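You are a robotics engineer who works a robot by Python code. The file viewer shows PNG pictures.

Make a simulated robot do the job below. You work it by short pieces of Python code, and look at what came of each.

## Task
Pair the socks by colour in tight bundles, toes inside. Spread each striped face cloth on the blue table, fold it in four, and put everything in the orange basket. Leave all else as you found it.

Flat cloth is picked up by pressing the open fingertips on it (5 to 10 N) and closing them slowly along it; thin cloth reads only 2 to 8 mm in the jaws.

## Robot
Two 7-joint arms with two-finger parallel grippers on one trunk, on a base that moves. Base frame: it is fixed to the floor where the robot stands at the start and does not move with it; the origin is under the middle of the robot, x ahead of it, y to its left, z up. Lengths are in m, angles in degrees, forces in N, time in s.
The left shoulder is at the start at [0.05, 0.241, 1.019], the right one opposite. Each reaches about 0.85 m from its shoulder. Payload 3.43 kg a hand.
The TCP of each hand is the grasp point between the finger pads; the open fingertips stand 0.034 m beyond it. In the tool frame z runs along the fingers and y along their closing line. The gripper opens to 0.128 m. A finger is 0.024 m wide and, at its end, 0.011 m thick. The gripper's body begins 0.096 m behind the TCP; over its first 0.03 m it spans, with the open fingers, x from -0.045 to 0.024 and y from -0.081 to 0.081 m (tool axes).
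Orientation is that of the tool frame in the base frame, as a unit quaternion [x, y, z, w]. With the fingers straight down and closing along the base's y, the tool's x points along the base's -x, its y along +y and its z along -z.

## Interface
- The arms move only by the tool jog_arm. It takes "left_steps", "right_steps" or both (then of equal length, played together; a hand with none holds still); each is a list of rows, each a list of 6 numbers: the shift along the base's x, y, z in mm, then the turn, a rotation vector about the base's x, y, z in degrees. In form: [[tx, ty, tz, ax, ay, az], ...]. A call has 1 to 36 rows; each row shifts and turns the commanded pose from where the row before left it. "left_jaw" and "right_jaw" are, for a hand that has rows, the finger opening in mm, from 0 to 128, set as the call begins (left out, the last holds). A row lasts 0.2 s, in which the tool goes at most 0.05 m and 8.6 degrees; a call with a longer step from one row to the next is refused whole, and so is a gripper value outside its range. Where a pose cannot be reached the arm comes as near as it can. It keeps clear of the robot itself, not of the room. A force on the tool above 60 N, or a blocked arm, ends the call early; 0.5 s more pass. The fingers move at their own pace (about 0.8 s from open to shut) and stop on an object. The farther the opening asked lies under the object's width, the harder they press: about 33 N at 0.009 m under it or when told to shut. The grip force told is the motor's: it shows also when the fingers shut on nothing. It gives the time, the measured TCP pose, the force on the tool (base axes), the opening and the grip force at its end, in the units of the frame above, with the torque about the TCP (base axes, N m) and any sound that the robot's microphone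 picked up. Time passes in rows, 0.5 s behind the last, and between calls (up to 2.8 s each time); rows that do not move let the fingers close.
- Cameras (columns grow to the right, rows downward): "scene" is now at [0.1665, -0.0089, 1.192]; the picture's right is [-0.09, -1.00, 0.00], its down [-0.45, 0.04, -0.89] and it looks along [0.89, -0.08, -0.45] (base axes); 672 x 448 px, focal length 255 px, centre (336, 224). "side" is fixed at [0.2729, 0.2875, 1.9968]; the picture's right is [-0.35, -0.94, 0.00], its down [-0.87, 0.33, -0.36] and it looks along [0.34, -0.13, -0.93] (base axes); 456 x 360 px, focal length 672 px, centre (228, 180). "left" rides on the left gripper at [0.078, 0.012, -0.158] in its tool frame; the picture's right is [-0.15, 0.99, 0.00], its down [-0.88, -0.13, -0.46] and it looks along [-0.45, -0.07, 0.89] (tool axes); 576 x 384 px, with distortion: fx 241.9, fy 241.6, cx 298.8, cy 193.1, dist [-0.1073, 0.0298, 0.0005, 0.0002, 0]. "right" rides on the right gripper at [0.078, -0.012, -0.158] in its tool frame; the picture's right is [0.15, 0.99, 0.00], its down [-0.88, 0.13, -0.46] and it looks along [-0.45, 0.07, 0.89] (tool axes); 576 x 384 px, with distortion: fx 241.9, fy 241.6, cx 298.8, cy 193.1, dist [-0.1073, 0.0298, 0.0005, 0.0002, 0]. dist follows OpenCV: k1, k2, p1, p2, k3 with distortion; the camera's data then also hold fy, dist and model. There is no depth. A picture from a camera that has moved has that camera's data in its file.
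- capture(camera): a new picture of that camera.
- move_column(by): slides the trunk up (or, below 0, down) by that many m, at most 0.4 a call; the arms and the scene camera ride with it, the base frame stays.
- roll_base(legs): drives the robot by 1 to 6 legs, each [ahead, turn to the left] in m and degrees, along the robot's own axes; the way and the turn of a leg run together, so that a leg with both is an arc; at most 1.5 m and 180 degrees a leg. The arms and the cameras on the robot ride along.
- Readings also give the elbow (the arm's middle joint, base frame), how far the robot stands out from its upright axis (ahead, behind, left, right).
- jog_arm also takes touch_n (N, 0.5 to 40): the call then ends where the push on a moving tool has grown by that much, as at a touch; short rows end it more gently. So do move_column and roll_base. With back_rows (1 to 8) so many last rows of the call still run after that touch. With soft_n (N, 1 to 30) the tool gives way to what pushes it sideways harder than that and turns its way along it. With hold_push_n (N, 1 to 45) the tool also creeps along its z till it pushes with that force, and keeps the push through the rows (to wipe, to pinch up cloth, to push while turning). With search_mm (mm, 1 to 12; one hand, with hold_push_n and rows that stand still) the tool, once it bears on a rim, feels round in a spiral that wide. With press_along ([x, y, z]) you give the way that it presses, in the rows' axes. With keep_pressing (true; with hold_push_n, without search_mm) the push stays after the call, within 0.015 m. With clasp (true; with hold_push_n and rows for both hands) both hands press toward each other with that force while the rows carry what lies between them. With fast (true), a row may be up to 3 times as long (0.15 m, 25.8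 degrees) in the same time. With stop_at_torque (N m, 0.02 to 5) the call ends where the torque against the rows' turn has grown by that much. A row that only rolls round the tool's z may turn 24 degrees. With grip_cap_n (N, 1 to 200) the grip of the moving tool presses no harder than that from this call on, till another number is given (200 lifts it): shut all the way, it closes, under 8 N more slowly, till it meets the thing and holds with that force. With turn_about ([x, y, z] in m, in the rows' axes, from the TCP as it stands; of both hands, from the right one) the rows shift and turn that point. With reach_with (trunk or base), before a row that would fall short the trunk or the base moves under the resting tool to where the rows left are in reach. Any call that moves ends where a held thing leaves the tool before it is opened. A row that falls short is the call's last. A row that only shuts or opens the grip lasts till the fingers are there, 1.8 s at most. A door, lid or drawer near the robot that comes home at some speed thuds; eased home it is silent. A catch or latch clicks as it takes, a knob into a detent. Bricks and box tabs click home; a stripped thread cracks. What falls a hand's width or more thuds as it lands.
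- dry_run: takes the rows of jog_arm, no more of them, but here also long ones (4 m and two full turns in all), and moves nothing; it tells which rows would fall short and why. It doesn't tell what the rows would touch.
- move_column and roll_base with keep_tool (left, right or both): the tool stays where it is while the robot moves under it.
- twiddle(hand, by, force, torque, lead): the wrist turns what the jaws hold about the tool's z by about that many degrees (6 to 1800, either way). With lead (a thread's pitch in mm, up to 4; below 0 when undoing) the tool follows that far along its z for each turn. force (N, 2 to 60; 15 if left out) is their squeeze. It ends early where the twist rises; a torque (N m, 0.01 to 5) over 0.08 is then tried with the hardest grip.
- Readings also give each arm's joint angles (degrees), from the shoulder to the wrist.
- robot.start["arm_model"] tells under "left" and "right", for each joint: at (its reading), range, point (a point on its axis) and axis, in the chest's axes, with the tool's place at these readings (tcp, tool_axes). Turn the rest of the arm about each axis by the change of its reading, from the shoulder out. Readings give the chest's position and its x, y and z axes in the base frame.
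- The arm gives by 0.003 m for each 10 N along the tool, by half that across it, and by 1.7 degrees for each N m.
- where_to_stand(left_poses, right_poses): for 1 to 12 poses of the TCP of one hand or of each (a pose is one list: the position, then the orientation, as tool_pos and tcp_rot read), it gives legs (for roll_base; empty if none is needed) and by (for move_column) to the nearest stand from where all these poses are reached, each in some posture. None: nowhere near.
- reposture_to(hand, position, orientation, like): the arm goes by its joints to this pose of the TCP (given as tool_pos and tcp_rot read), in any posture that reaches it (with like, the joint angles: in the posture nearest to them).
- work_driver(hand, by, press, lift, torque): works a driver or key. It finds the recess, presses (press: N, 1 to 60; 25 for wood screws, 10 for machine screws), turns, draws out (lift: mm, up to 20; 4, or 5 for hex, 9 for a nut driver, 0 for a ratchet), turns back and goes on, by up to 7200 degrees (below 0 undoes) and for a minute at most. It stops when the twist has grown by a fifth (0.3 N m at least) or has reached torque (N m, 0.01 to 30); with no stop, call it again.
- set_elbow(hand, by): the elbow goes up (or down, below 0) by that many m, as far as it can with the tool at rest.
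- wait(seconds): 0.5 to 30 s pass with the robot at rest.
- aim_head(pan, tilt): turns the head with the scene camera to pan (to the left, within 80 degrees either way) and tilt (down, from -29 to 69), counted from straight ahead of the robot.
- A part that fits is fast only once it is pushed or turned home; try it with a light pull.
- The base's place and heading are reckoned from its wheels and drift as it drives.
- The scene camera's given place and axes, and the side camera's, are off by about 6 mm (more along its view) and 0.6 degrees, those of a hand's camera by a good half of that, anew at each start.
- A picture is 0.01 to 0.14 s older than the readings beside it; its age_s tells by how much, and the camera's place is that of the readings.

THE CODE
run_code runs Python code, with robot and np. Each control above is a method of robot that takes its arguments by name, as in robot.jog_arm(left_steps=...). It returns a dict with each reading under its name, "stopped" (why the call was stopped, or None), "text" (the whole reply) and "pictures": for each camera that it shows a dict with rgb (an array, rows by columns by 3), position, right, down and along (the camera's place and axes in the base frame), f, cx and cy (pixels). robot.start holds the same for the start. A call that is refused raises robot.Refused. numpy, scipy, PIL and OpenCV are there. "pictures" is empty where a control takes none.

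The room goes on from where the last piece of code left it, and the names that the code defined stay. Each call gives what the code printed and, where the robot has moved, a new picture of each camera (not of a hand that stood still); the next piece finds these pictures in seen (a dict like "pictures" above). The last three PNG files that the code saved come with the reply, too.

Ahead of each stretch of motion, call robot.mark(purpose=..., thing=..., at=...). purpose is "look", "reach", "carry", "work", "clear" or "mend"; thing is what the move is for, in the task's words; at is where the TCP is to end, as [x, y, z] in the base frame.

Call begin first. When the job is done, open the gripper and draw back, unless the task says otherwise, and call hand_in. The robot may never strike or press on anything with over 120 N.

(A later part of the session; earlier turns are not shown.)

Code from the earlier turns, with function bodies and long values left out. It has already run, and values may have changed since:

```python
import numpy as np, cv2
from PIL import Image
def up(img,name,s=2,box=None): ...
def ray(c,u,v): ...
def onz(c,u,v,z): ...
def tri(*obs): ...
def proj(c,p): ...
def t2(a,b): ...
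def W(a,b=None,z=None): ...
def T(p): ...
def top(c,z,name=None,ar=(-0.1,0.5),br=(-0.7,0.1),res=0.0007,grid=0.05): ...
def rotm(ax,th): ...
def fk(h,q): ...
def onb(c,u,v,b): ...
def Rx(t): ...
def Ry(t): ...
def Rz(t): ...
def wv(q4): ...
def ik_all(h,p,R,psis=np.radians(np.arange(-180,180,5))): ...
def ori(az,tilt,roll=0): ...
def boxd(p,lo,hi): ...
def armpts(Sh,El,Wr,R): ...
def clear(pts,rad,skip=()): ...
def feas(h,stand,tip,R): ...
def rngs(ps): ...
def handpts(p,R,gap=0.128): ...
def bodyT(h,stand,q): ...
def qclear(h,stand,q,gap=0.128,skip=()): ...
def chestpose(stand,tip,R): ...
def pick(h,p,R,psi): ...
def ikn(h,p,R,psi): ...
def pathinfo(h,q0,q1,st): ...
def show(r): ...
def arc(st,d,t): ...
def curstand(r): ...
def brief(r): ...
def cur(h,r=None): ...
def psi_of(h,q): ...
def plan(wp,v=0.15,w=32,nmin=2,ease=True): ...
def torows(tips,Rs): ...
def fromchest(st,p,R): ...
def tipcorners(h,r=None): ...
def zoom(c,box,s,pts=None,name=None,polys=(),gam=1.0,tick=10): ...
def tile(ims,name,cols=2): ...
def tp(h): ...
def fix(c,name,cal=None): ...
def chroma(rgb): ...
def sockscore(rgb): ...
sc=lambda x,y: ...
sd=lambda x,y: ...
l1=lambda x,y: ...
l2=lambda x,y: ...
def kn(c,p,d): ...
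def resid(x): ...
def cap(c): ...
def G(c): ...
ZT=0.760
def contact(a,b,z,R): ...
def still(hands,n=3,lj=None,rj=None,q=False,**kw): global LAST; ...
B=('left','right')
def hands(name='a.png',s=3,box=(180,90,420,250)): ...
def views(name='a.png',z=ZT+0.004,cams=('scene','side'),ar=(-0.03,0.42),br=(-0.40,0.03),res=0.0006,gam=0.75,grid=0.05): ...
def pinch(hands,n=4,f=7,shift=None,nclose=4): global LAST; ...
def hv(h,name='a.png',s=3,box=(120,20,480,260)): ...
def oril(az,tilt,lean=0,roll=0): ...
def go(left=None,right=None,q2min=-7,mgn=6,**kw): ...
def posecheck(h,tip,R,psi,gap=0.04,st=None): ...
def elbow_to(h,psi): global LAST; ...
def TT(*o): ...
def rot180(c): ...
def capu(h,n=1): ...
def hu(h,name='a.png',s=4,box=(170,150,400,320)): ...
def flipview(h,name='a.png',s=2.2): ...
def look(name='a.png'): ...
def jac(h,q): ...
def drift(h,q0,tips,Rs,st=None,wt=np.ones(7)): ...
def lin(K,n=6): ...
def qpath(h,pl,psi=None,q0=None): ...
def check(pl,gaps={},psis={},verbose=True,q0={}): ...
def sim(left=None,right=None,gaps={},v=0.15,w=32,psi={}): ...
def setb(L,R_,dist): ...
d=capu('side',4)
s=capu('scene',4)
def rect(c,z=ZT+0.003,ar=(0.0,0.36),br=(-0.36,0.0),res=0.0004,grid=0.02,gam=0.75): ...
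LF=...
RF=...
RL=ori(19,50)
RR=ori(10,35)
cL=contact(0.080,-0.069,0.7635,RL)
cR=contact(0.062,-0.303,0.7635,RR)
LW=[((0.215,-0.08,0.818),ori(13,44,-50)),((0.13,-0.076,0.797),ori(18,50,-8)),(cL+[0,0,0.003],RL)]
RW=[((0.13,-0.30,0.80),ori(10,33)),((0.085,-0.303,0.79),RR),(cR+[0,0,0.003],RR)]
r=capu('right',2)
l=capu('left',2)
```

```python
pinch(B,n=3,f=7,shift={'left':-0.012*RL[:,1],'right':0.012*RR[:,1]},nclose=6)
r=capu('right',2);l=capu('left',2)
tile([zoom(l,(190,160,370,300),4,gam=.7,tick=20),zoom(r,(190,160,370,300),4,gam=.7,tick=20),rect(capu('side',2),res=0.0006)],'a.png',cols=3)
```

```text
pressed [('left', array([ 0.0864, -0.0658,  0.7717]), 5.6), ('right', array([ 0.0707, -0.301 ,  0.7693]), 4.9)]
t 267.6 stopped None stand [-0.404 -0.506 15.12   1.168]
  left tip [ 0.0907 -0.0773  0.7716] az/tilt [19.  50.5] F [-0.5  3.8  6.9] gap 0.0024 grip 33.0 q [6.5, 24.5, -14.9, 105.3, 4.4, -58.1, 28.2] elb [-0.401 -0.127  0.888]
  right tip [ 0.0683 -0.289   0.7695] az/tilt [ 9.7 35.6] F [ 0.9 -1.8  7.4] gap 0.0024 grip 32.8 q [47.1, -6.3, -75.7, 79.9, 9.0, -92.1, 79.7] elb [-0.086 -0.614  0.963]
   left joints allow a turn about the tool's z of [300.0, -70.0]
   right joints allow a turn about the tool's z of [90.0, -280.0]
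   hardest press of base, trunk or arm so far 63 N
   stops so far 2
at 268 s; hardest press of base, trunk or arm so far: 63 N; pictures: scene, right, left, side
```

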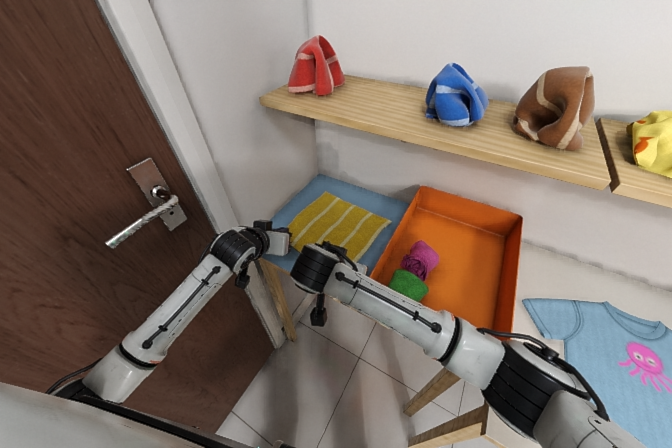

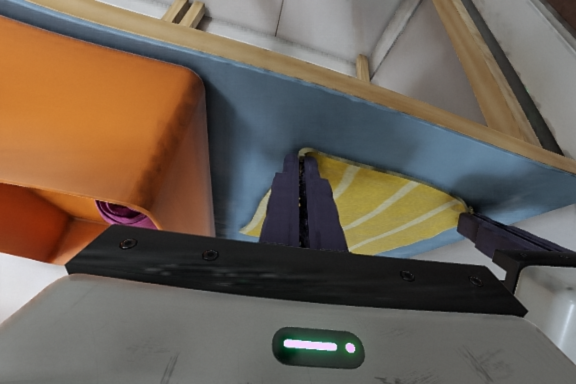

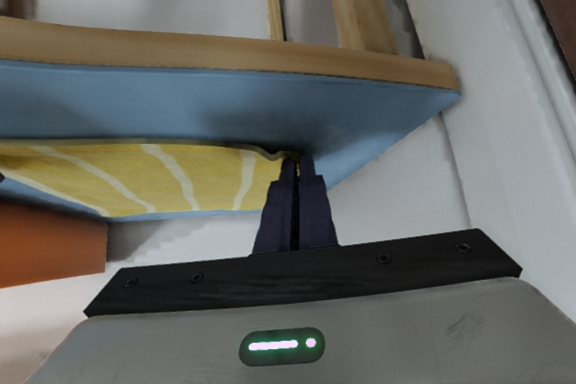

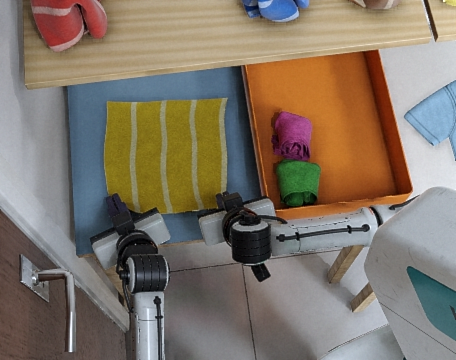

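```python
LF=[((0.128,-0.082,0.835),ori(18,54)),((0.19,-0.086,0.868),ori(17,52)),((0.25,-0.09,0.83),ori(14,44)),((0.286,-0.092,0.785),ori(12,38))]
RF=[((0.107,-0.293,0.835),ori(12,40)),((0.171,-0.297,0.868),ori(14,43)),((0.232,-0.301,0.83),ori(14,40)),((0.268,-0.303,0.785),ori(14,36))]
go(left=LF,right=RF,dry=True,v=0.13);
```

```text
left q2 min 7.3 margins [ 73.  30. 123.  37. 146.  47. 144.]
  chk left rows 12 psi 31>24 arm 0.011 handle@8 hand 0.038 wall@12 joint (30.3, 'q2', 12) q2min 7 qend [ 54.   7. -24.  42.  18. -55.   8.]
  chk right rows 12 psi 48>54 arm 0.040 shelf@12 hand 0.023 bF@0 joint (14.7, 'q2', 12) q2min -8 qend [ 62.  -8. -65.  42.  22. -63.  54.]
  hands apart 0.024
  dry: every row is in reach
at 268 s; hardest press of base, trunk or arm so far: 63 N; pictures: scene, side
```

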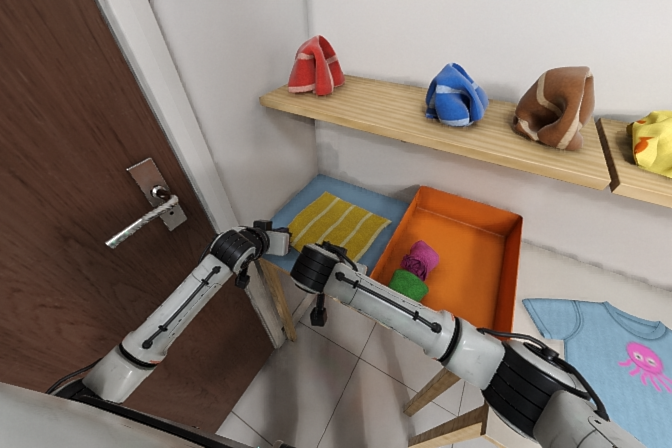

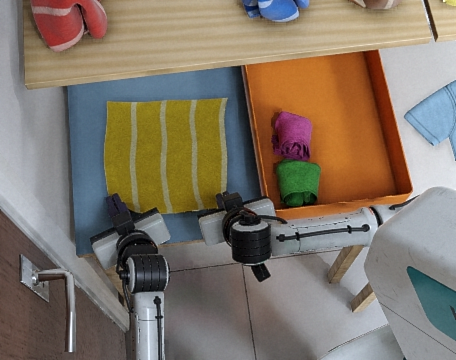

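```python
robot.mark(purpose='work',thing='yellow face cloth',at=list(W(np.array([0.265,-0.09,0.81]))))
elbow_to('left',21)
go(left=LF,right=RF,v=0.13)
r=capu('right',2);l=capu('left',2)
tile([rect(capu('scene',2),res=0.0005),rect(capu('side',2),res=0.0005)],'a.png')
tile([zoom(l,(190,140,500,384),3,gam=.7,tick=20),zoom(r,(60,140,370,384),3,gam=.7,tick=20)],'b.png')
```

```text
elbow by -0.0147 psi 24 None
  chk left rows 12 psi 24>19 arm 0.025 handle@9 hand 0.038 wall@12 joint (28.5, 'q2', 12) q2min 5 qend [ 53.   5. -18.  42.  14. -55.   6.]
  chk right rows 12 psi 48>54 arm 0.040 shelf@12 hand 0.023 bF@0 joint (14.6, 'q2', 12) q2min -8 qend [ 62.  -8. -65.  42.  22. -63.  54.]
  hands apart 0.024
t 271.8 stopped None stand [-0.403 -0.506 15.126  1.169]
  left tip [ 0.2856 -0.0924  0.7816] az/tilt [12.  37.4] F [-0.7  2.3  2.9] gap 0.0024 grip 33.0 q [53.7, 5.1, -18.0, 41.0, 14.1, -55.5, 5.4] elb [-0.172 -0.171  1.001]
  right tip [ 0.2677 -0.3044  0.7795] az/tilt [13.9 35.5] F [-0.1  1.3  0.5] gap 0.0024 grip 33.1 q [61.1, -8.7, -63.8, 41.5, 21.2, -63.2, 53.2] elb [-0.048 -0.592  1.03 ]
   left joints allow a turn about the tool's z of [200.0, -190.0]
   right joints allow a turn about the tool's z of [120.0, -240.0]
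   hardest press of base, trunk or arm so far 63 N
   stops so far 2
  psi [18, 52]
at 272 s; hardest press of base, trunk or arm so far: 63 N; pictures: scene, right, left, side, a.png, b.png
```

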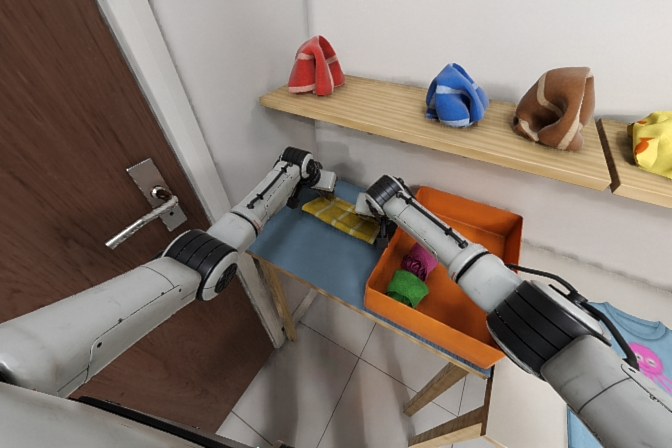

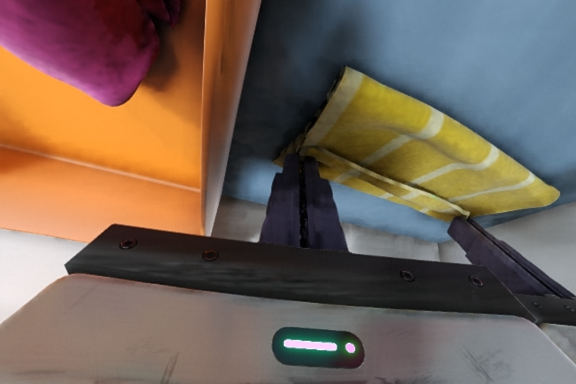

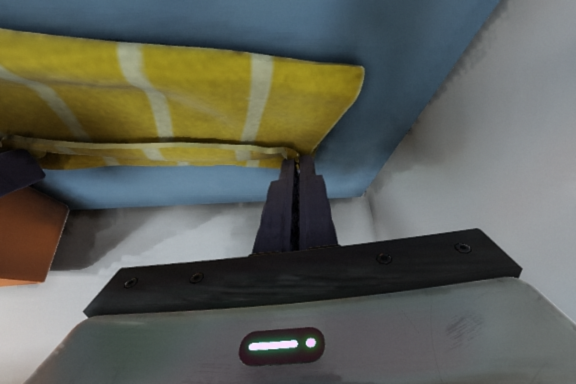

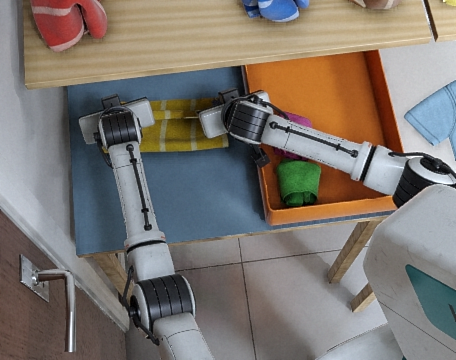

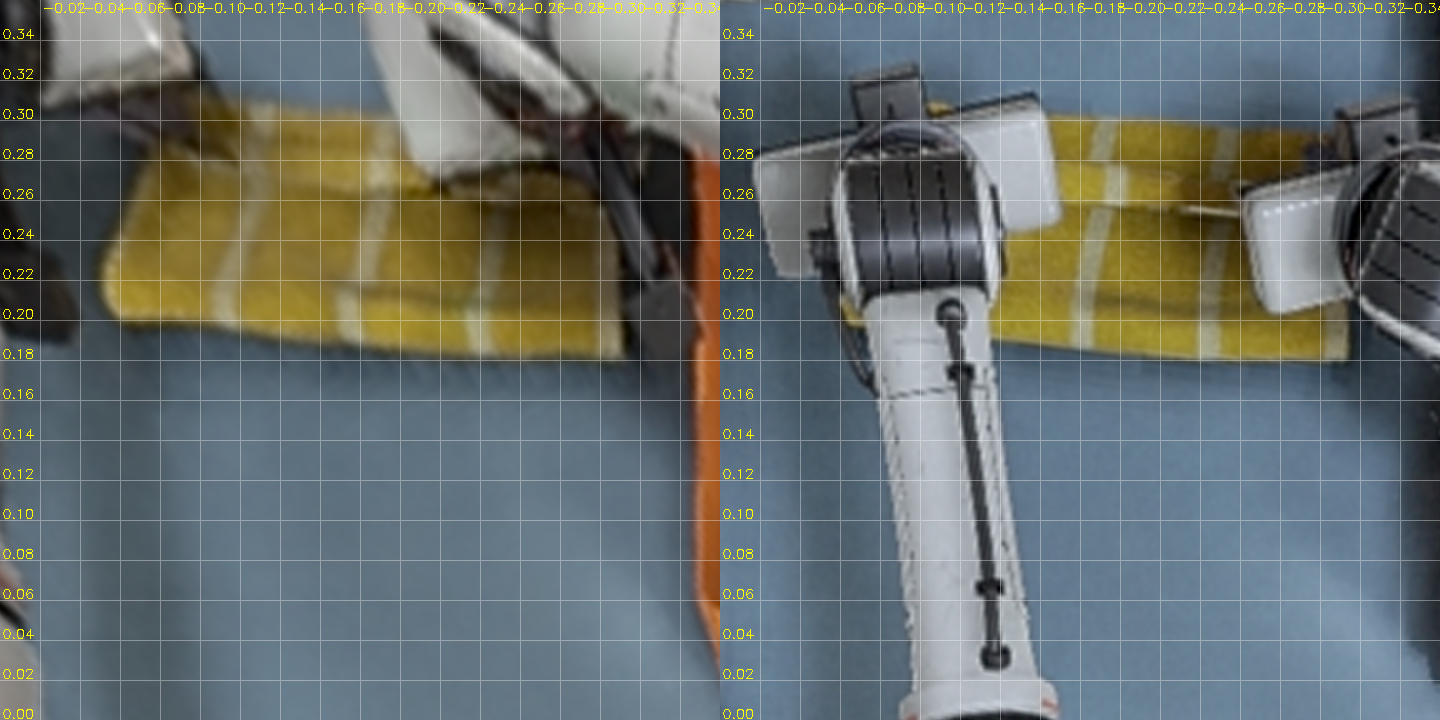

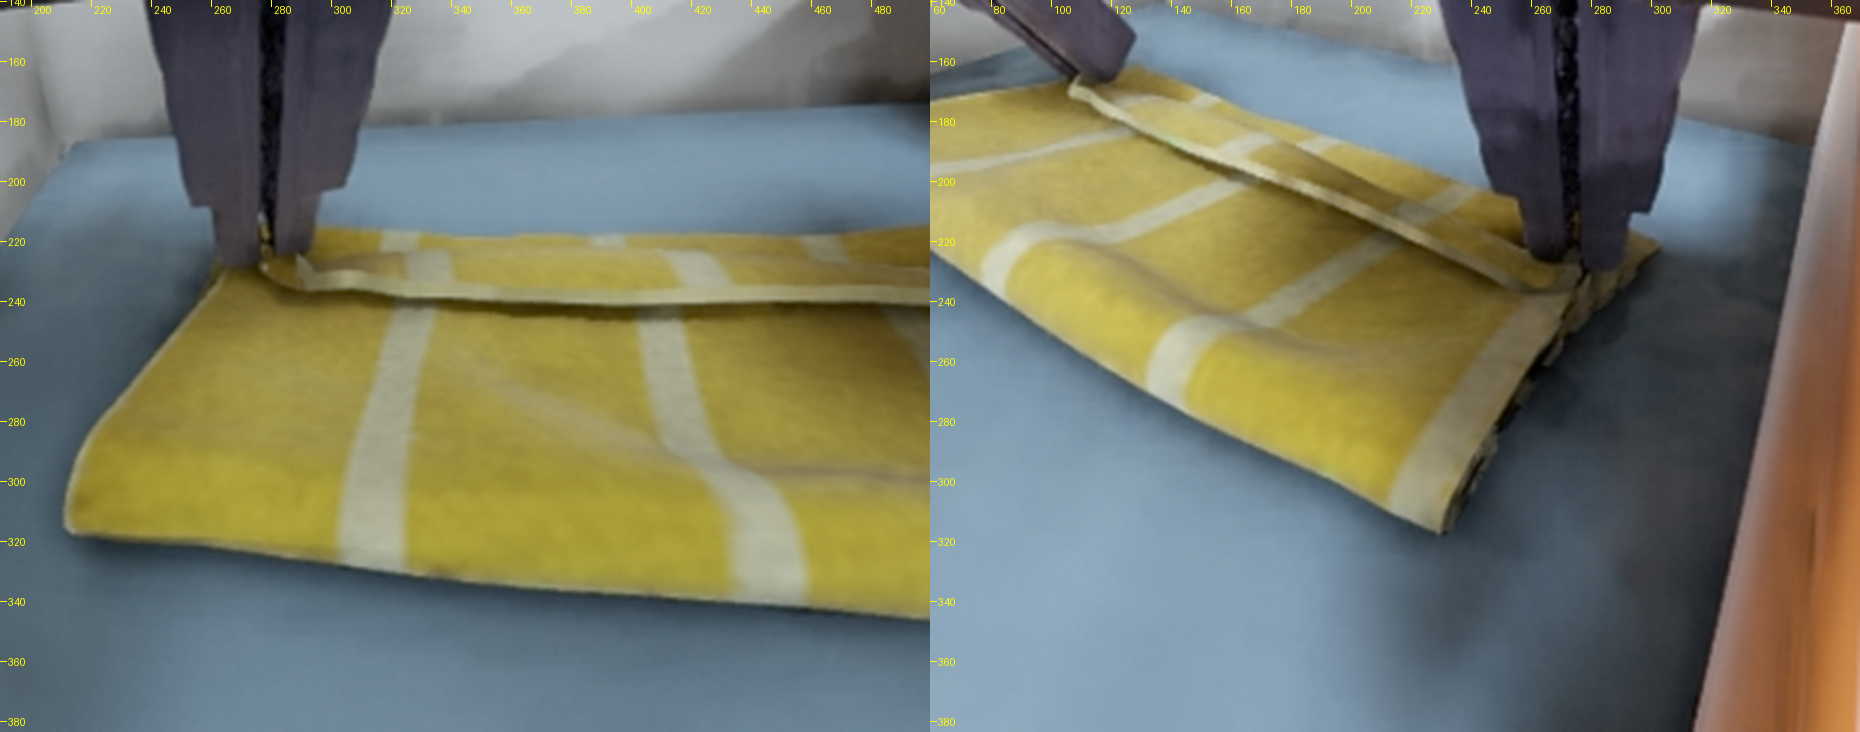

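```python
robot.mark(purpose='clear',thing='yellow face cloth',at=list(W(np.array([0.23,-0.075,0.83]))))
tl,Rl=cur('left');tr,Rr=cur('right')
go(left=[(tl+[0.003,0.002,0.002],Rl)],right=[(tr+[0.003,-0.002,0.002],Rr)],lj=22,rj=22,nmin=2,hold=1,quiet=True)
RL=ori(10,36)
go(left=[(tl+[0.003,0.002,0.022],ori(12,38)),((0.272,-0.08,0.808),RL),((0.257,-0.074,0.80),RL)],
   right=[(tr+[0.0,0,0.03],ori(14,38)),((0.23,-0.335,0.885),ori(14,44)),((0.18,-0.50,0.915),ori(15,46))],lj=36,v=0.18)
l=capu('left',2)
tile([rect(capu('scene',2),res=0.0005),rect(capu('side',2),res=0.0005)],'a.png')
zoom(l,(190,140,576,384),3,gam=.7,tick=20,name='b.png');
```

```text
chk left rows 10 psi 18>19 arm 0.012 handle@9 hand 0.017 wall@10 joint (27.9, 'q2', 0) q2min 5 qend [ 49.  10. -16.  54.  18. -64.   2.]
  chk right rows 10 psi 52>60 arm 0.032 shelf@2 hand 0.014 bL@0 joint (14.4, 'q2', 0) q2min -9 qend [ 50.  36. -57. 120.  22. -91.  62.]
  hands apart 0.047
t 275.2 stopped None stand [-0.403 -0.505 15.126  1.169]
  left tip [ 0.2568 -0.0732  0.7999] az/tilt [10. 36.] F [-1.9  1.8  1.2] gap 0.0364 grip 0.0 q [49.3, 9.9, -16.3, 53.6, 17.7, -64.3, 2.1] elb [-0.194 -0.15   0.983]
  right tip [ 0.1789 -0.4998  0.9151] az/tilt [15.1 46.2] F [ 0.7  3.7 -0.8] gap 0.0224 grip 0.0 q [51.0, 36.4, -59.0, 120.2, 22.1, -90.2, 63.4] elb [-0.046 -0.835  1.013]
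   left joints allow a turn about the tool's z of [200.0, -200.0]
   right joints allow a turn about the tool's z of [160.0, -290.0]
   hardest press of base, trunk or arm so far 63 N
   stops so far 2
  psi [19, 61]
at 275 s; hardest press of base, trunk or arm so far: 63 N; pictures: scene, right, left, side, a.png, b.png
```

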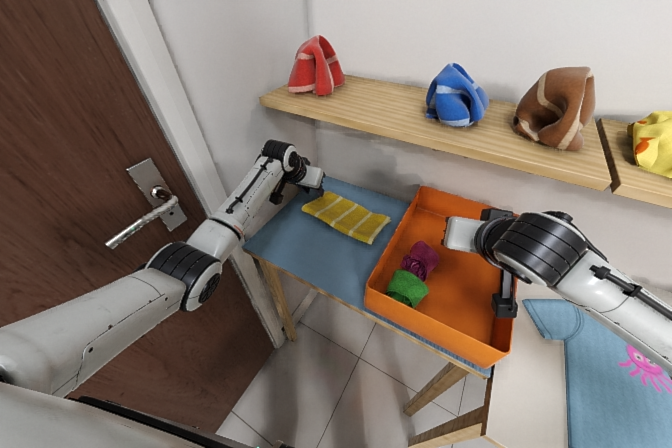

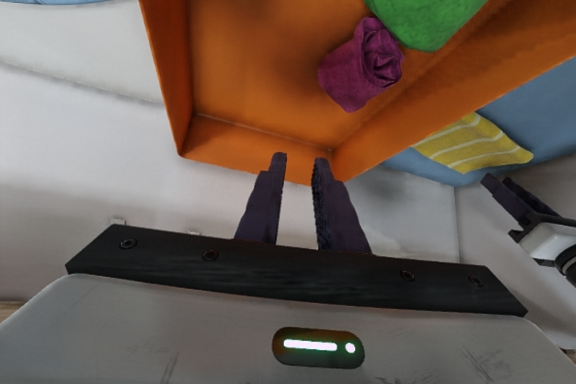

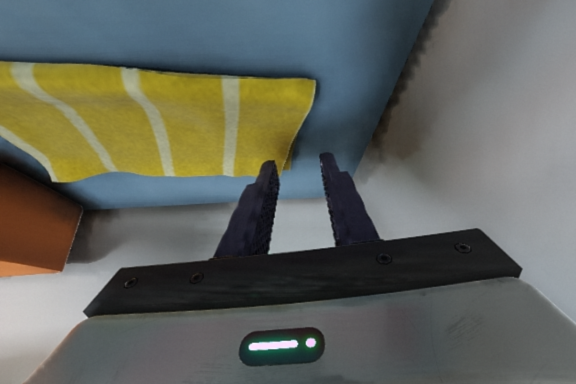

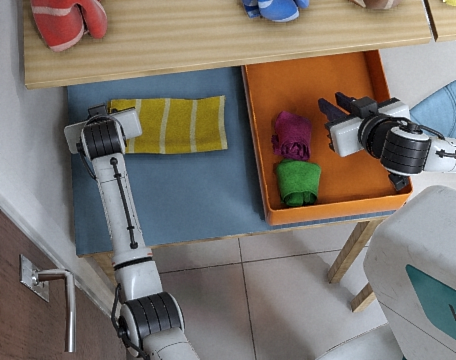

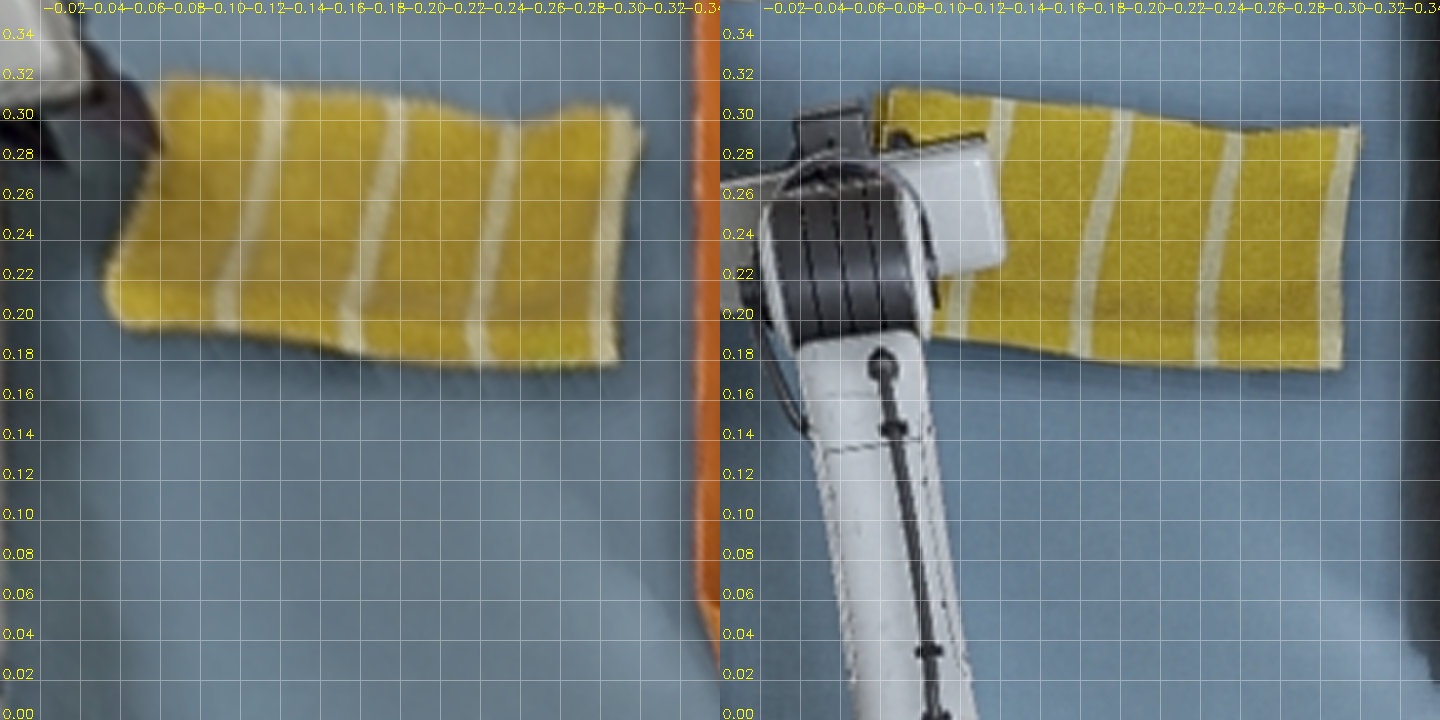

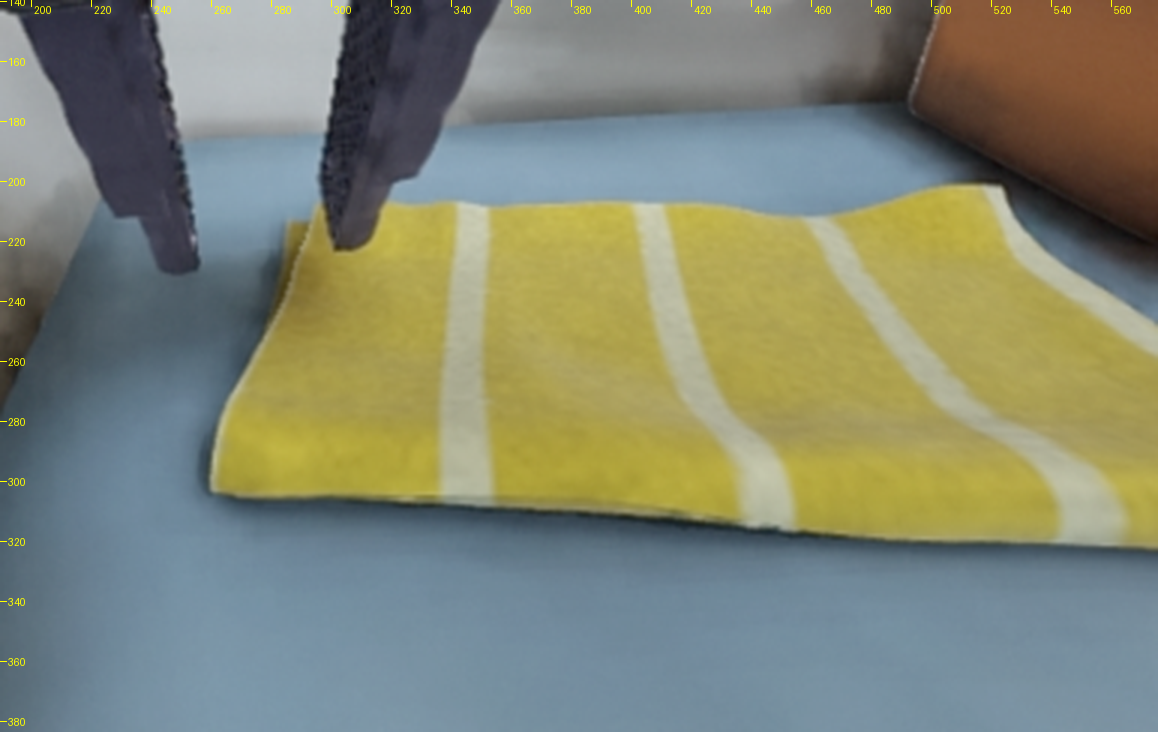

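```python
for p,z in(((260,302),0.764),((267,270),0.773),((277,248),0.768),((286,230),0.767),((286,214),0.763),((295,208),0.772)): print(p,T(onz(l,*p,z)).round(4))
RL=oril(7,36,-5);cL=contact(0.250,-0.0765,0.7655,RL)
A1=[(cL+[0,0,0.004],RL)]
F2=[((0.256,-0.125,0.84),oril(2,38,0)),((0.25,-0.19,0.868),oril(-5,38,0)),((0.244,-0.25,0.835),oril(-12,35,0)),((0.241,-0.282,0.788),oril(-15,32,0))]
sim(A1,gaps={'left':30});sim(A1+F2,gaps={'left':6});
for az,tl_ in((0,35),(-15,35),(-15,45),(10,45)):
    print('L',az,tl_,posecheck('left',(0.31,-0.44,0.785),ori(az,tl_),18,gap=0.06))
for az,tl_ in((0,35),(15,35),(25,35),(25,45),(35,45),(45,40)):
    print('R',az,tl_,posecheck('right',(0.245,-0.25,0.775),ori(az,tl_),55,gap=0.06))
```

```text
(260, 302) [ 0.197  -0.0623  0.764 ]
(267, 270) [ 0.2191 -0.0663  0.773 ]
(277, 248) [ 0.2502 -0.0719  0.768 ]
(286, 230) [ 0.2776 -0.0792  0.767 ]
(286, 214) [ 0.3128 -0.0782  0.763 ]
(295, 208) [ 0.31   -0.0886  0.772 ]
  chk left rows 2 psi 19>18 arm 0.004 handle@2 hand 0.002 wall@2 joint (32.9, 'q2', 0) q2min 10 qend [ 50.  10. -14.  47.  25. -60.  -6.]
  hands apart 0.288
  chk left rows 12 psi 19>19 arm 0.005 handle@2 hand 0.004 wall@2 joint (23.1, 'q2', 12) q2min 0 qend [ 45.   0. -26.  62.  22. -72.  -6.]
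  hands apart 0.124
L 0 35 None
L -15 35 None
L -15 45 (array([ 52., -17., -35.,  37.,  13., -44.,   6.]), (0.039, 'bL'), (-0.004, 'bL'))
L 10 45 None
R 0 35 None
R 15 35 (array([ 66., -22., -68.,  20.,  25., -55.,  53.]), (0.058, 'shelf'), (0.033, 'bL'))
R 25 35 (array([ 63., -14., -67.,  33.,  29., -56.,  43.]), (0.051, 'shelf'), (0.026, 'bL'))
R 25 45 (array([ 57.,  -8., -70.,  48.,  14., -54.,  56.]), (0.043, 'bL'), (-0.002, 'bL'))
R 35 45 (array([ 56.,  -3., -69.,  52.,  21., -48.,  43.]), (0.031, 'bL'), (-0.019, 'bL'))
R 45 40 (array([ 59.,  -3., -66.,  47.,  38., -47.,  20.]), (0.037, 'bL'), (0.003, 'bL'))
at 275 s; hardest press of base, trunk or arm so far: 63 N; pictures: none, as the robot has not moved
```

```python
RL=oril(13,37,-4);cL=contact(0.250,-0.0795,0.7655,RL)
robot.mark(purpose='reach',thing='yellow face cloth',at=list(W(cL-0.034*RL[:,2])))
elbow_to('left',8)
go(left=[(cL+[0,0,0.002],RL)],lj=30,v=0.08)
l=capu('left',2);i1=zoom(l,(190,160,370,300),4,gam=.7,tick=20)
pinch(['left'],n=3,f=8,shift={'left':-0.011*RL[:,1]*[1,1,0]},nclose=6)
l=capu('left',2);tile([i1,zoom(l,(190,160,370,300),4,gam=.7,tick=20)],'a.png')
```

```text
elbow by -0.0054 psi 16 None
  chk left rows 3 psi 16>14 arm 0.017 handle@0 hand 0.015 wall@3 joint (30.7, 'q2', 3) q2min 8 qend [ 47.   8. -12.  51.  16. -60.   3.]
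  hands apart 0.288
t 277.0 stopped None stand [-0.403 -0.506 15.126  1.169]
  left tip [ 0.2579 -0.0778  0.7741] az/tilt [ 7.8 37.4] F [-0.2  2.8  3.3] gap 0.0303 grip 0.0 q [46.7, 7.8, -11.7, 51.5, 16.2, -59.5, 2.6] elb [-0.199 -0.161  0.972]
  right tip [ 0.1794 -0.5001  0.9151] az/tilt [14.9 46. ] F [-0.9  3.1 -1.5] gap 0.0224 grip 0.2 q [51.0, 36.3, -59.0, 120.0, 22.1, -90.2, 63.4] elb [-0.046 -0.835  1.013]
   left joints allow a turn about the tool's z of [200.0, -200.0]
   hardest press of base, trunk or arm so far 63 N
   stops so far 2
  psi [15, 61]
pressed [('left', array([ 0.2584, -0.0772,  0.771 ]), 6.0)]
t 279.5 stopped None stand [-0.404 -0.506 15.12   1.169]
  left tip [ 0.2616 -0.0875  0.7717] az/tilt [ 8.  37.5] F [-0.1  3.8  7.5] gap 0.0037 grip 31.3 q [46.9, 6.6, -12.2, 50.7, 14.9, -58.7, 4.0] elb [-0.195 -0.167  0.972]
  right tip [ 0.179  -0.5003  0.9153] az/tilt [14.9 46.2] F [-0.5  2.8 -1.5] gap 0.0224 grip 0.0 q [51.0, 36.3, -59.0, 120.0, 22.1, -90.2, 63.4] elb [-0.046 -0.835  1.013]
   left joints allow a turn about the tool's z of [200.0, -190.0]
   hardest press of base, trunk or arm so far 63 N
   stops so far 2
at 280 s; hardest press of base, trunk or arm so far: 63 N; pictures: scene, left, side, a.png
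```

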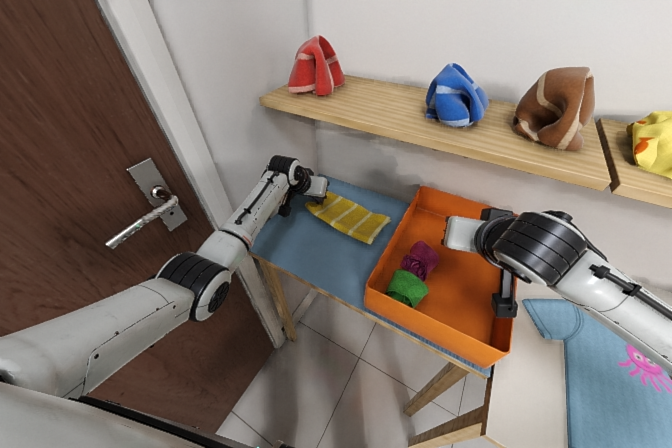

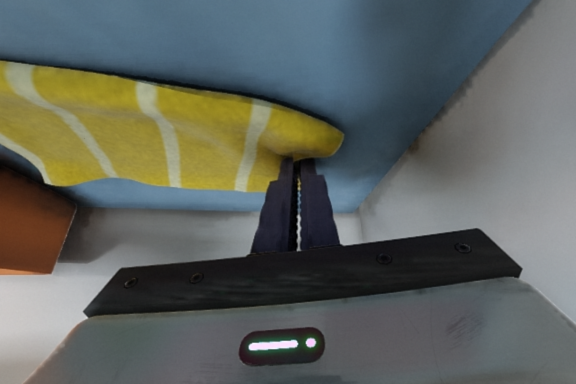

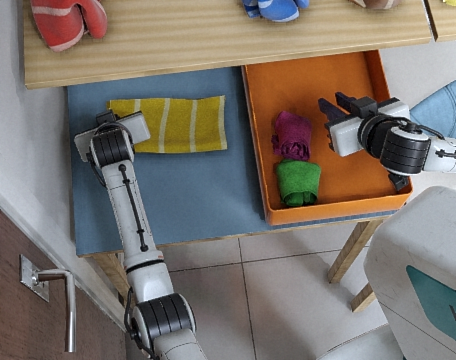

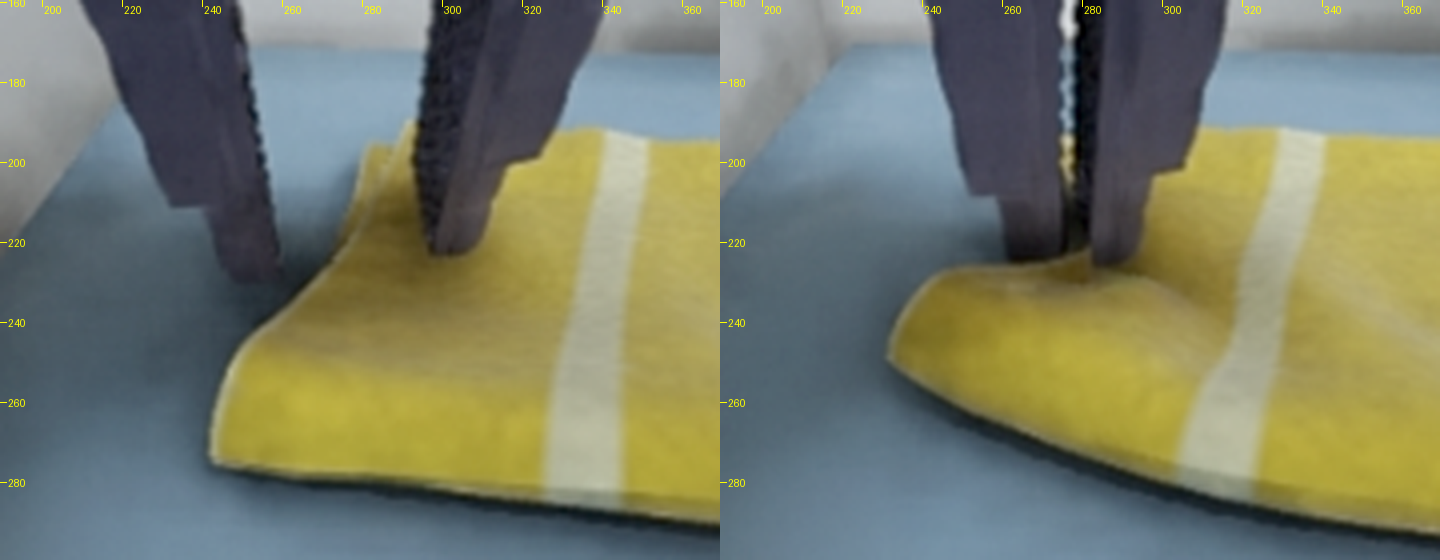

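```python
robot.mark(purpose='work',thing='yellow face cloth',at=list(W(np.array([0.225,-0.275,0.815]))))
go(left=[((0.26,-0.10,0.805),oril(9,37,-2)),((0.257,-0.135,0.845),oril(3,38,0))],v=0.12)
l=capu('left',2);r=capu('right',2);s=capu('scene',2)
tile([zoom(l,(190,160,450,384),3,gam=.7,tick=20),zoom(s,(280,170,400,260),7,gam=.7,tick=20)],'a.png')
```

```text
chk left rows 5 psi 14>16 arm 0.027 handle@2 hand 0.026 wall@0 joint (29.6, 'q2', 0) q2min 7 qend [ 47.   7. -15.  66.  17. -72.  -1.]
  hands apart 0.235
t 281.0 stopped None stand [-0.403 -0.505 15.12   1.168]
  left tip [ 0.2556 -0.1357  0.84  ] az/tilt [ 2.2 37.6] F [0.2 2.3 1.9] gap 0.0037 grip 31.1 q [46.6, 6.9, -15.0, 65.6, 17.5, -72.1, -0.9] elb [-0.198 -0.167  0.971]
  right tip [ 0.1795 -0.5     0.9151] az/tilt [14.9 46.2] F [-0.3  2.6 -0.9] gap 0.0224 grip 0.0 q [51.0, 36.3, -59.0, 120.0, 22.1, -90.2, 63.4] elb [-0.046 -0.835  1.013]
   left joints allow a turn about the tool's z of [200.0, -130.0]
   hardest press of base, trunk or arm so far 63 N
   stops so far 2
  psi [16, 61]
at 281 s; hardest press of base, trunk or arm so far: 63 N; pictures: scene, left, side, a.png
```

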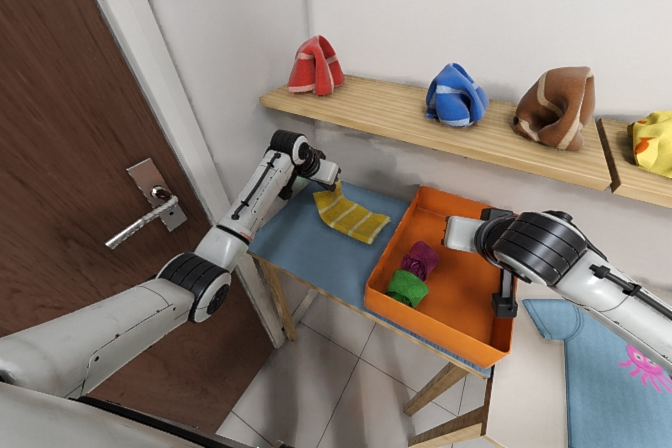

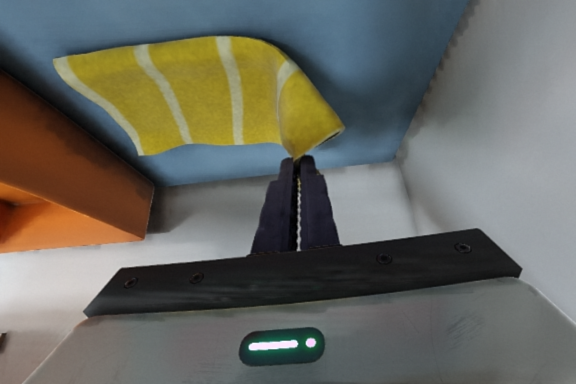

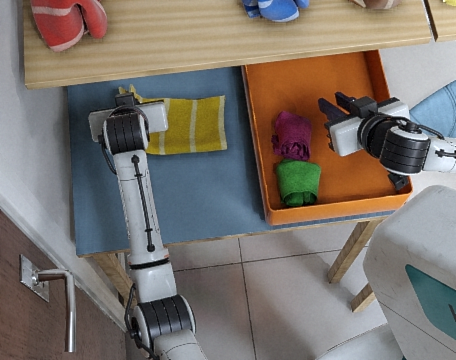

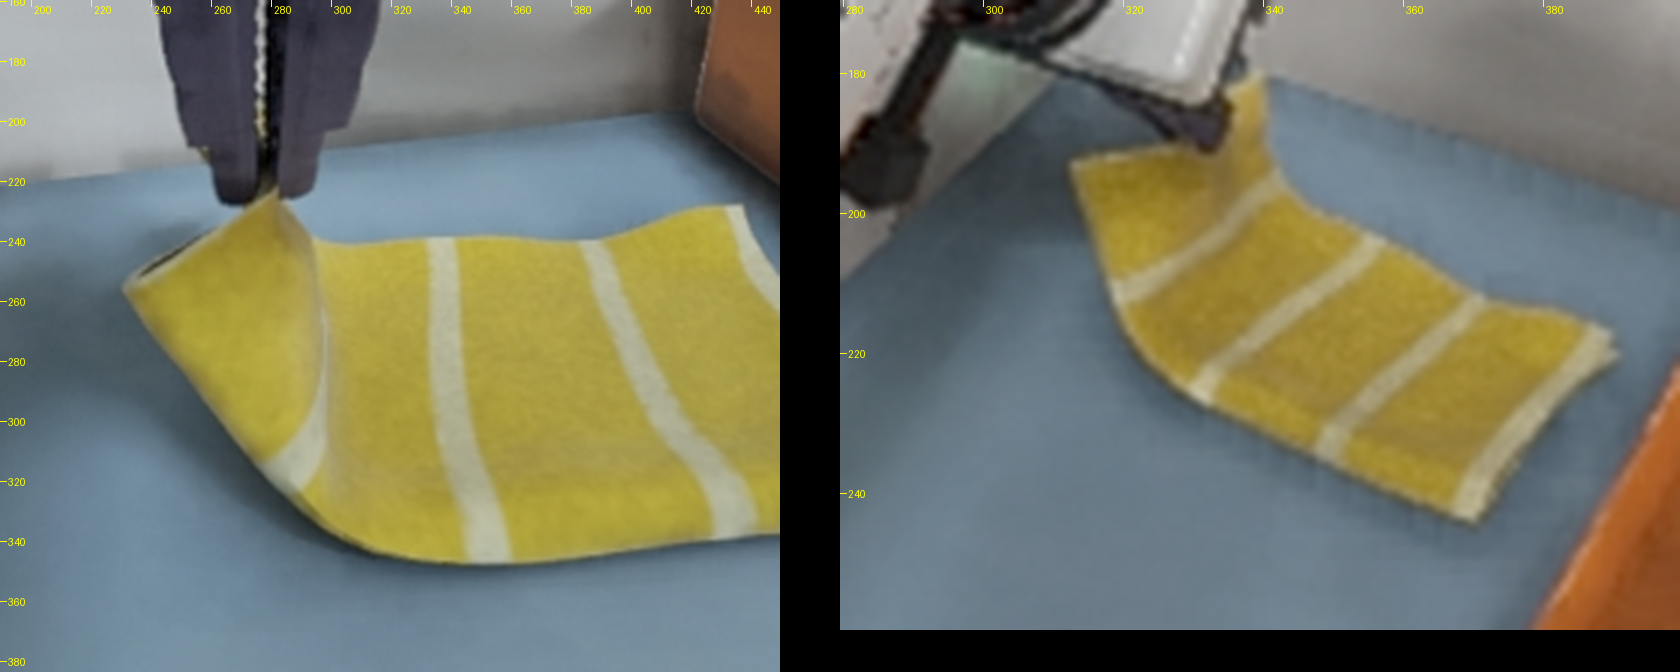

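```python
F2=[((0.252,-0.19,0.868),oril(-4,37,4)),((0.246,-0.25,0.84),oril(-12,34,8)),((0.243,-0.29,0.792),oril(-16,31,10))]
go(left=F2,v=0.12,q2min=-9)
l=capu('left',2);r=capu('right',2);s=capu('scene',2)
tile([zoom(l,(130,160,390,384),3,gam=.7,tick=20),zoom(r,(40,160,200,300),5,gam=.7,tick=20)],'a.png')
tile([rect(s,res=0.0005),rect(capu('side',2),res=0.0005)],'b.png')
```

```text
chk left rows 9 psi 16>19 arm 0.017 shelf@3 hand 0.025 shelf@3 joint (20.0, 'q2', 9) q2min -3 qend [ 45.  -3. -30.  64.  11. -73.  -5.]
  hands apart 0.095
t 283.7 stopped None stand [-0.403 -0.505 15.126  1.168]
  left tip [ 0.243  -0.2902  0.7924] az/tilt [ 0.7 32.7] F [-0.7  3.3  2.6] gap 0.0037 grip 30.8 q [44.5, -3.1, -30.0, 64.5, 10.7, -73.4, -4.1] elb [-0.19  -0.226  0.96 ]
  right tip [ 0.1794 -0.4999  0.9151] az/tilt [14.9 46.2] F [-0.3  2.7 -0.9] gap 0.0224 grip 0.1 q [51.0, 36.3, -59.0, 120.0, 22.1, -90.2, 63.4] elb [-0.046 -0.835  1.013]
   left joints allow a turn about the tool's z of [200.0, -80.0]
   hardest press of base, trunk or arm so far 63 N
   stops so far 2
  psi [19, 61]
at 284 s; hardest press of base, trunk or arm so far: 63 N; pictures: scene, left, side, a.png, b.png
```

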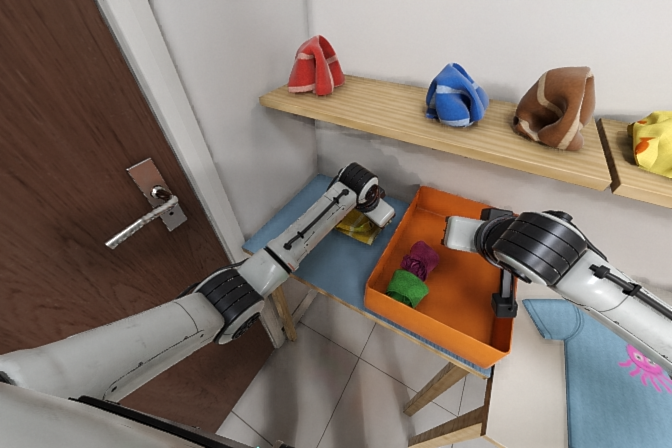

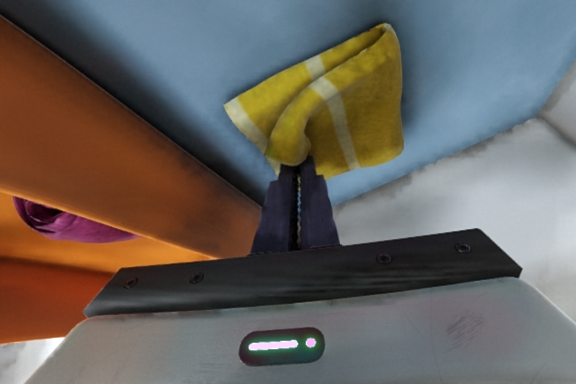

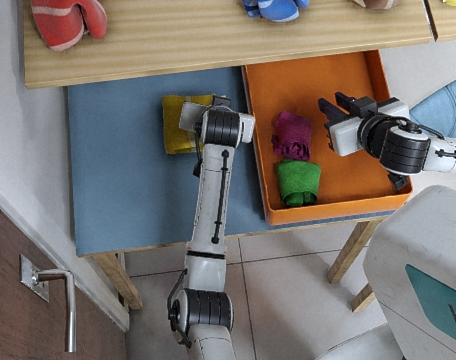

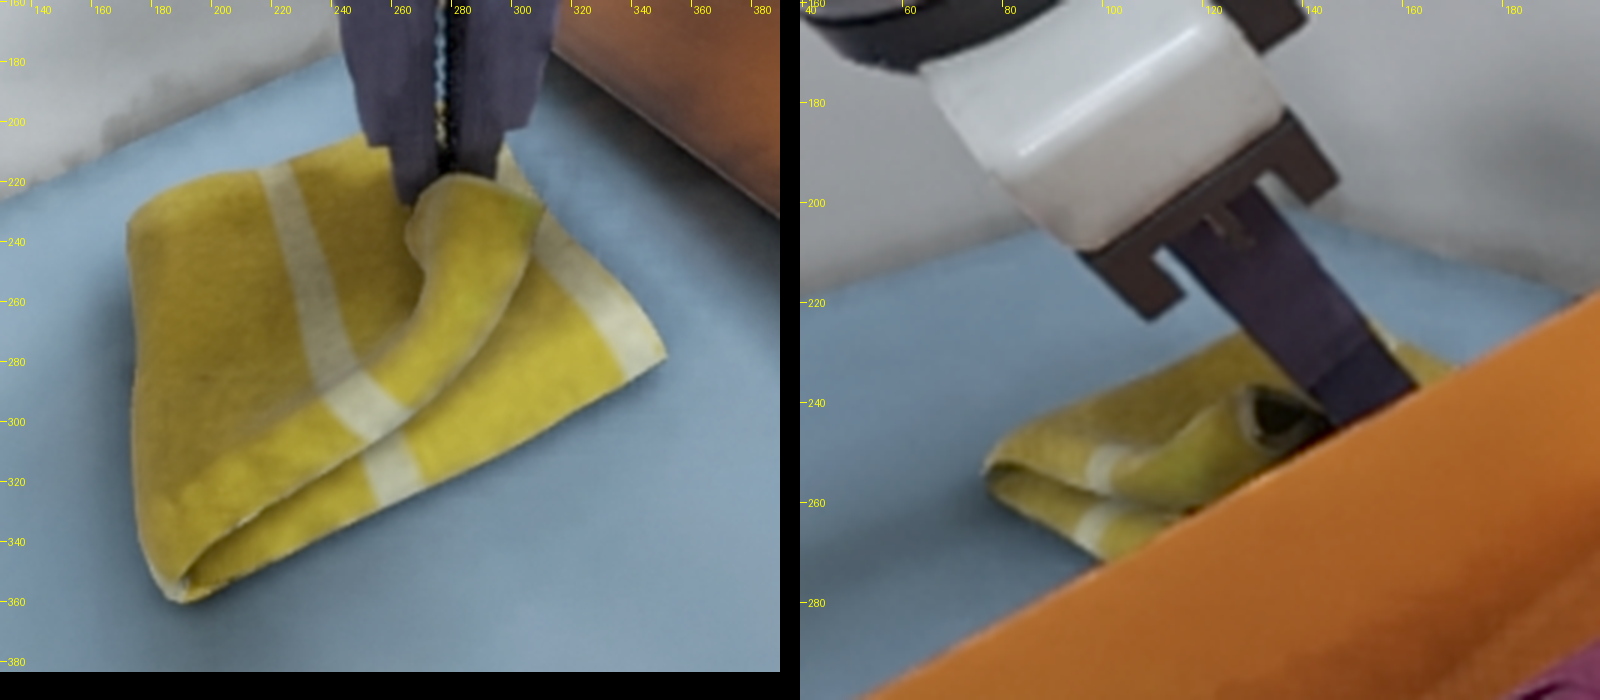

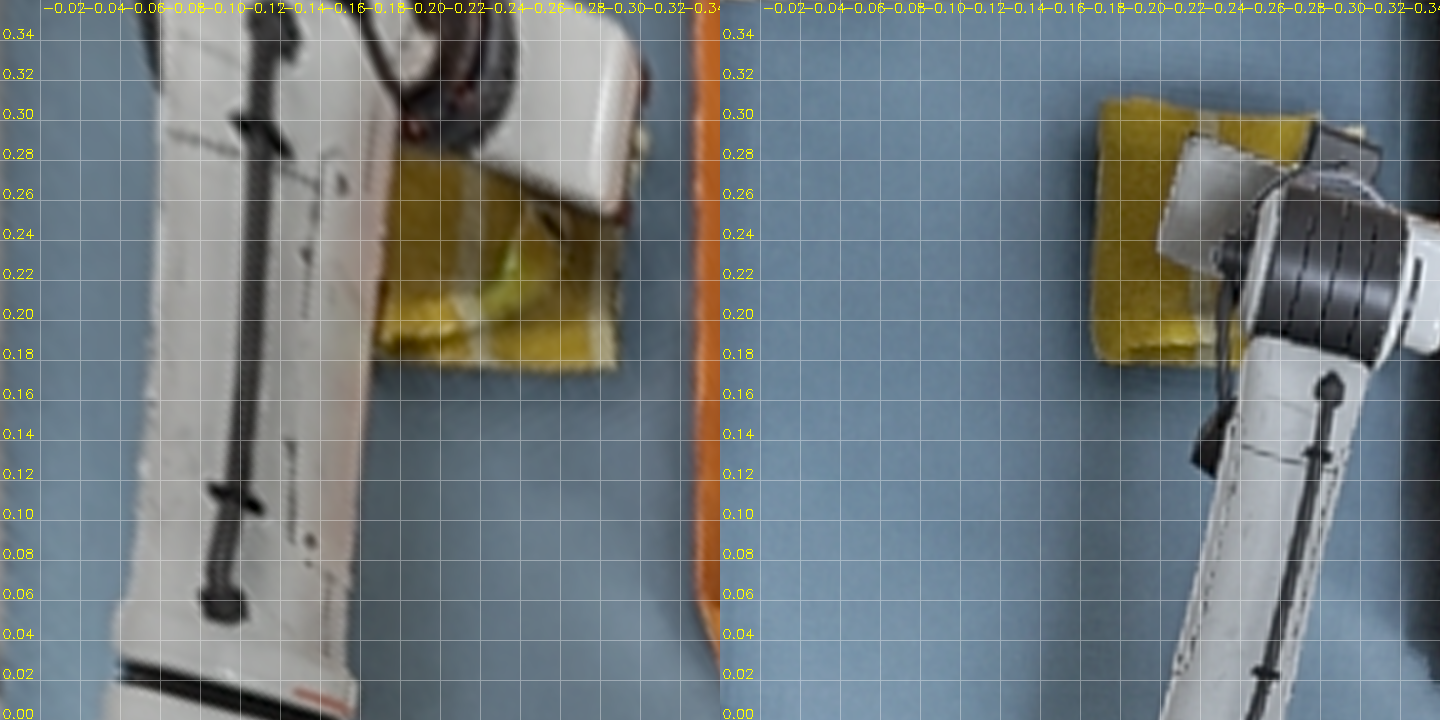

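```python
R=oril(-16,31,10)
go(left=[((0.237,-0.297,0.786),R)],v=0.05,quiet=True,q2min=-9)
robot.mark(purpose='clear',thing='yellow face cloth',at=list(W(np.array([0.12,-0.14,0.9]))))
go(left=[((0.237,-0.30,0.788),R)],lj=24,nmin=2,hold=1,quiet=True,q2min=-9)
go(left=[((0.236,-0.298,0.815),oril(-14,33,8)),((0.20,-0.21,0.86),ori(0,45)),((0.14,-0.13,0.875),ori(12,55))],v=0.18,q2min=-9)
l=capu('left',2);r=capu('right',2);s=capu('scene',2)
tile([zoom(l,(280,160,540,384),3,gam=.7,tick=20),zoom(r,(40,160,200,300),5,gam=.7,tick=20)],'a.png')
tile([rect(s,res=0.0005),rect(capu('side',2),res=0.0005)],'b.png')
```

```text
chk left rows 8 psi 19>16 arm 0.043 shelf@1 hand 0.031 bL@0 joint (19.3, 'q2', 0) q2min -4 qend [ 16.  13. -11. 111.   5. -69.  13.]
  hands apart 0.084
t 287.7 stopped None stand [-0.403 -0.506 15.12   1.168]
  left tip [ 0.14   -0.1296  0.8756] az/tilt [11.9 55.3] F [0.1 2.2 1.4] gap 0.0238 grip 0.1 q [15.4, 12.9, -10.8, 111.3, 5.7, -69.1, 12.6] elb [-0.339 -0.171  0.882]
  right tip [ 0.1795 -0.5002  0.9149] az/tilt [14.9 46.2] F [-1.1  1.7 -0.7] gap 0.0224 grip 0.0 q [51.0, 36.3, -59.0, 120.0, 22.1, -90.2, 63.4] elb [-0.046 -0.835  1.013]
   left joints allow a turn about the tool's z of [290.0, -40.0]
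   hardest press of base, trunk or arm so far 63 N
   stops so far 2
  psi [16, 61]
at 288 s; hardest press of base, trunk or arm so far: 63 N; pictures: scene, left, side, a.png, b.png
```

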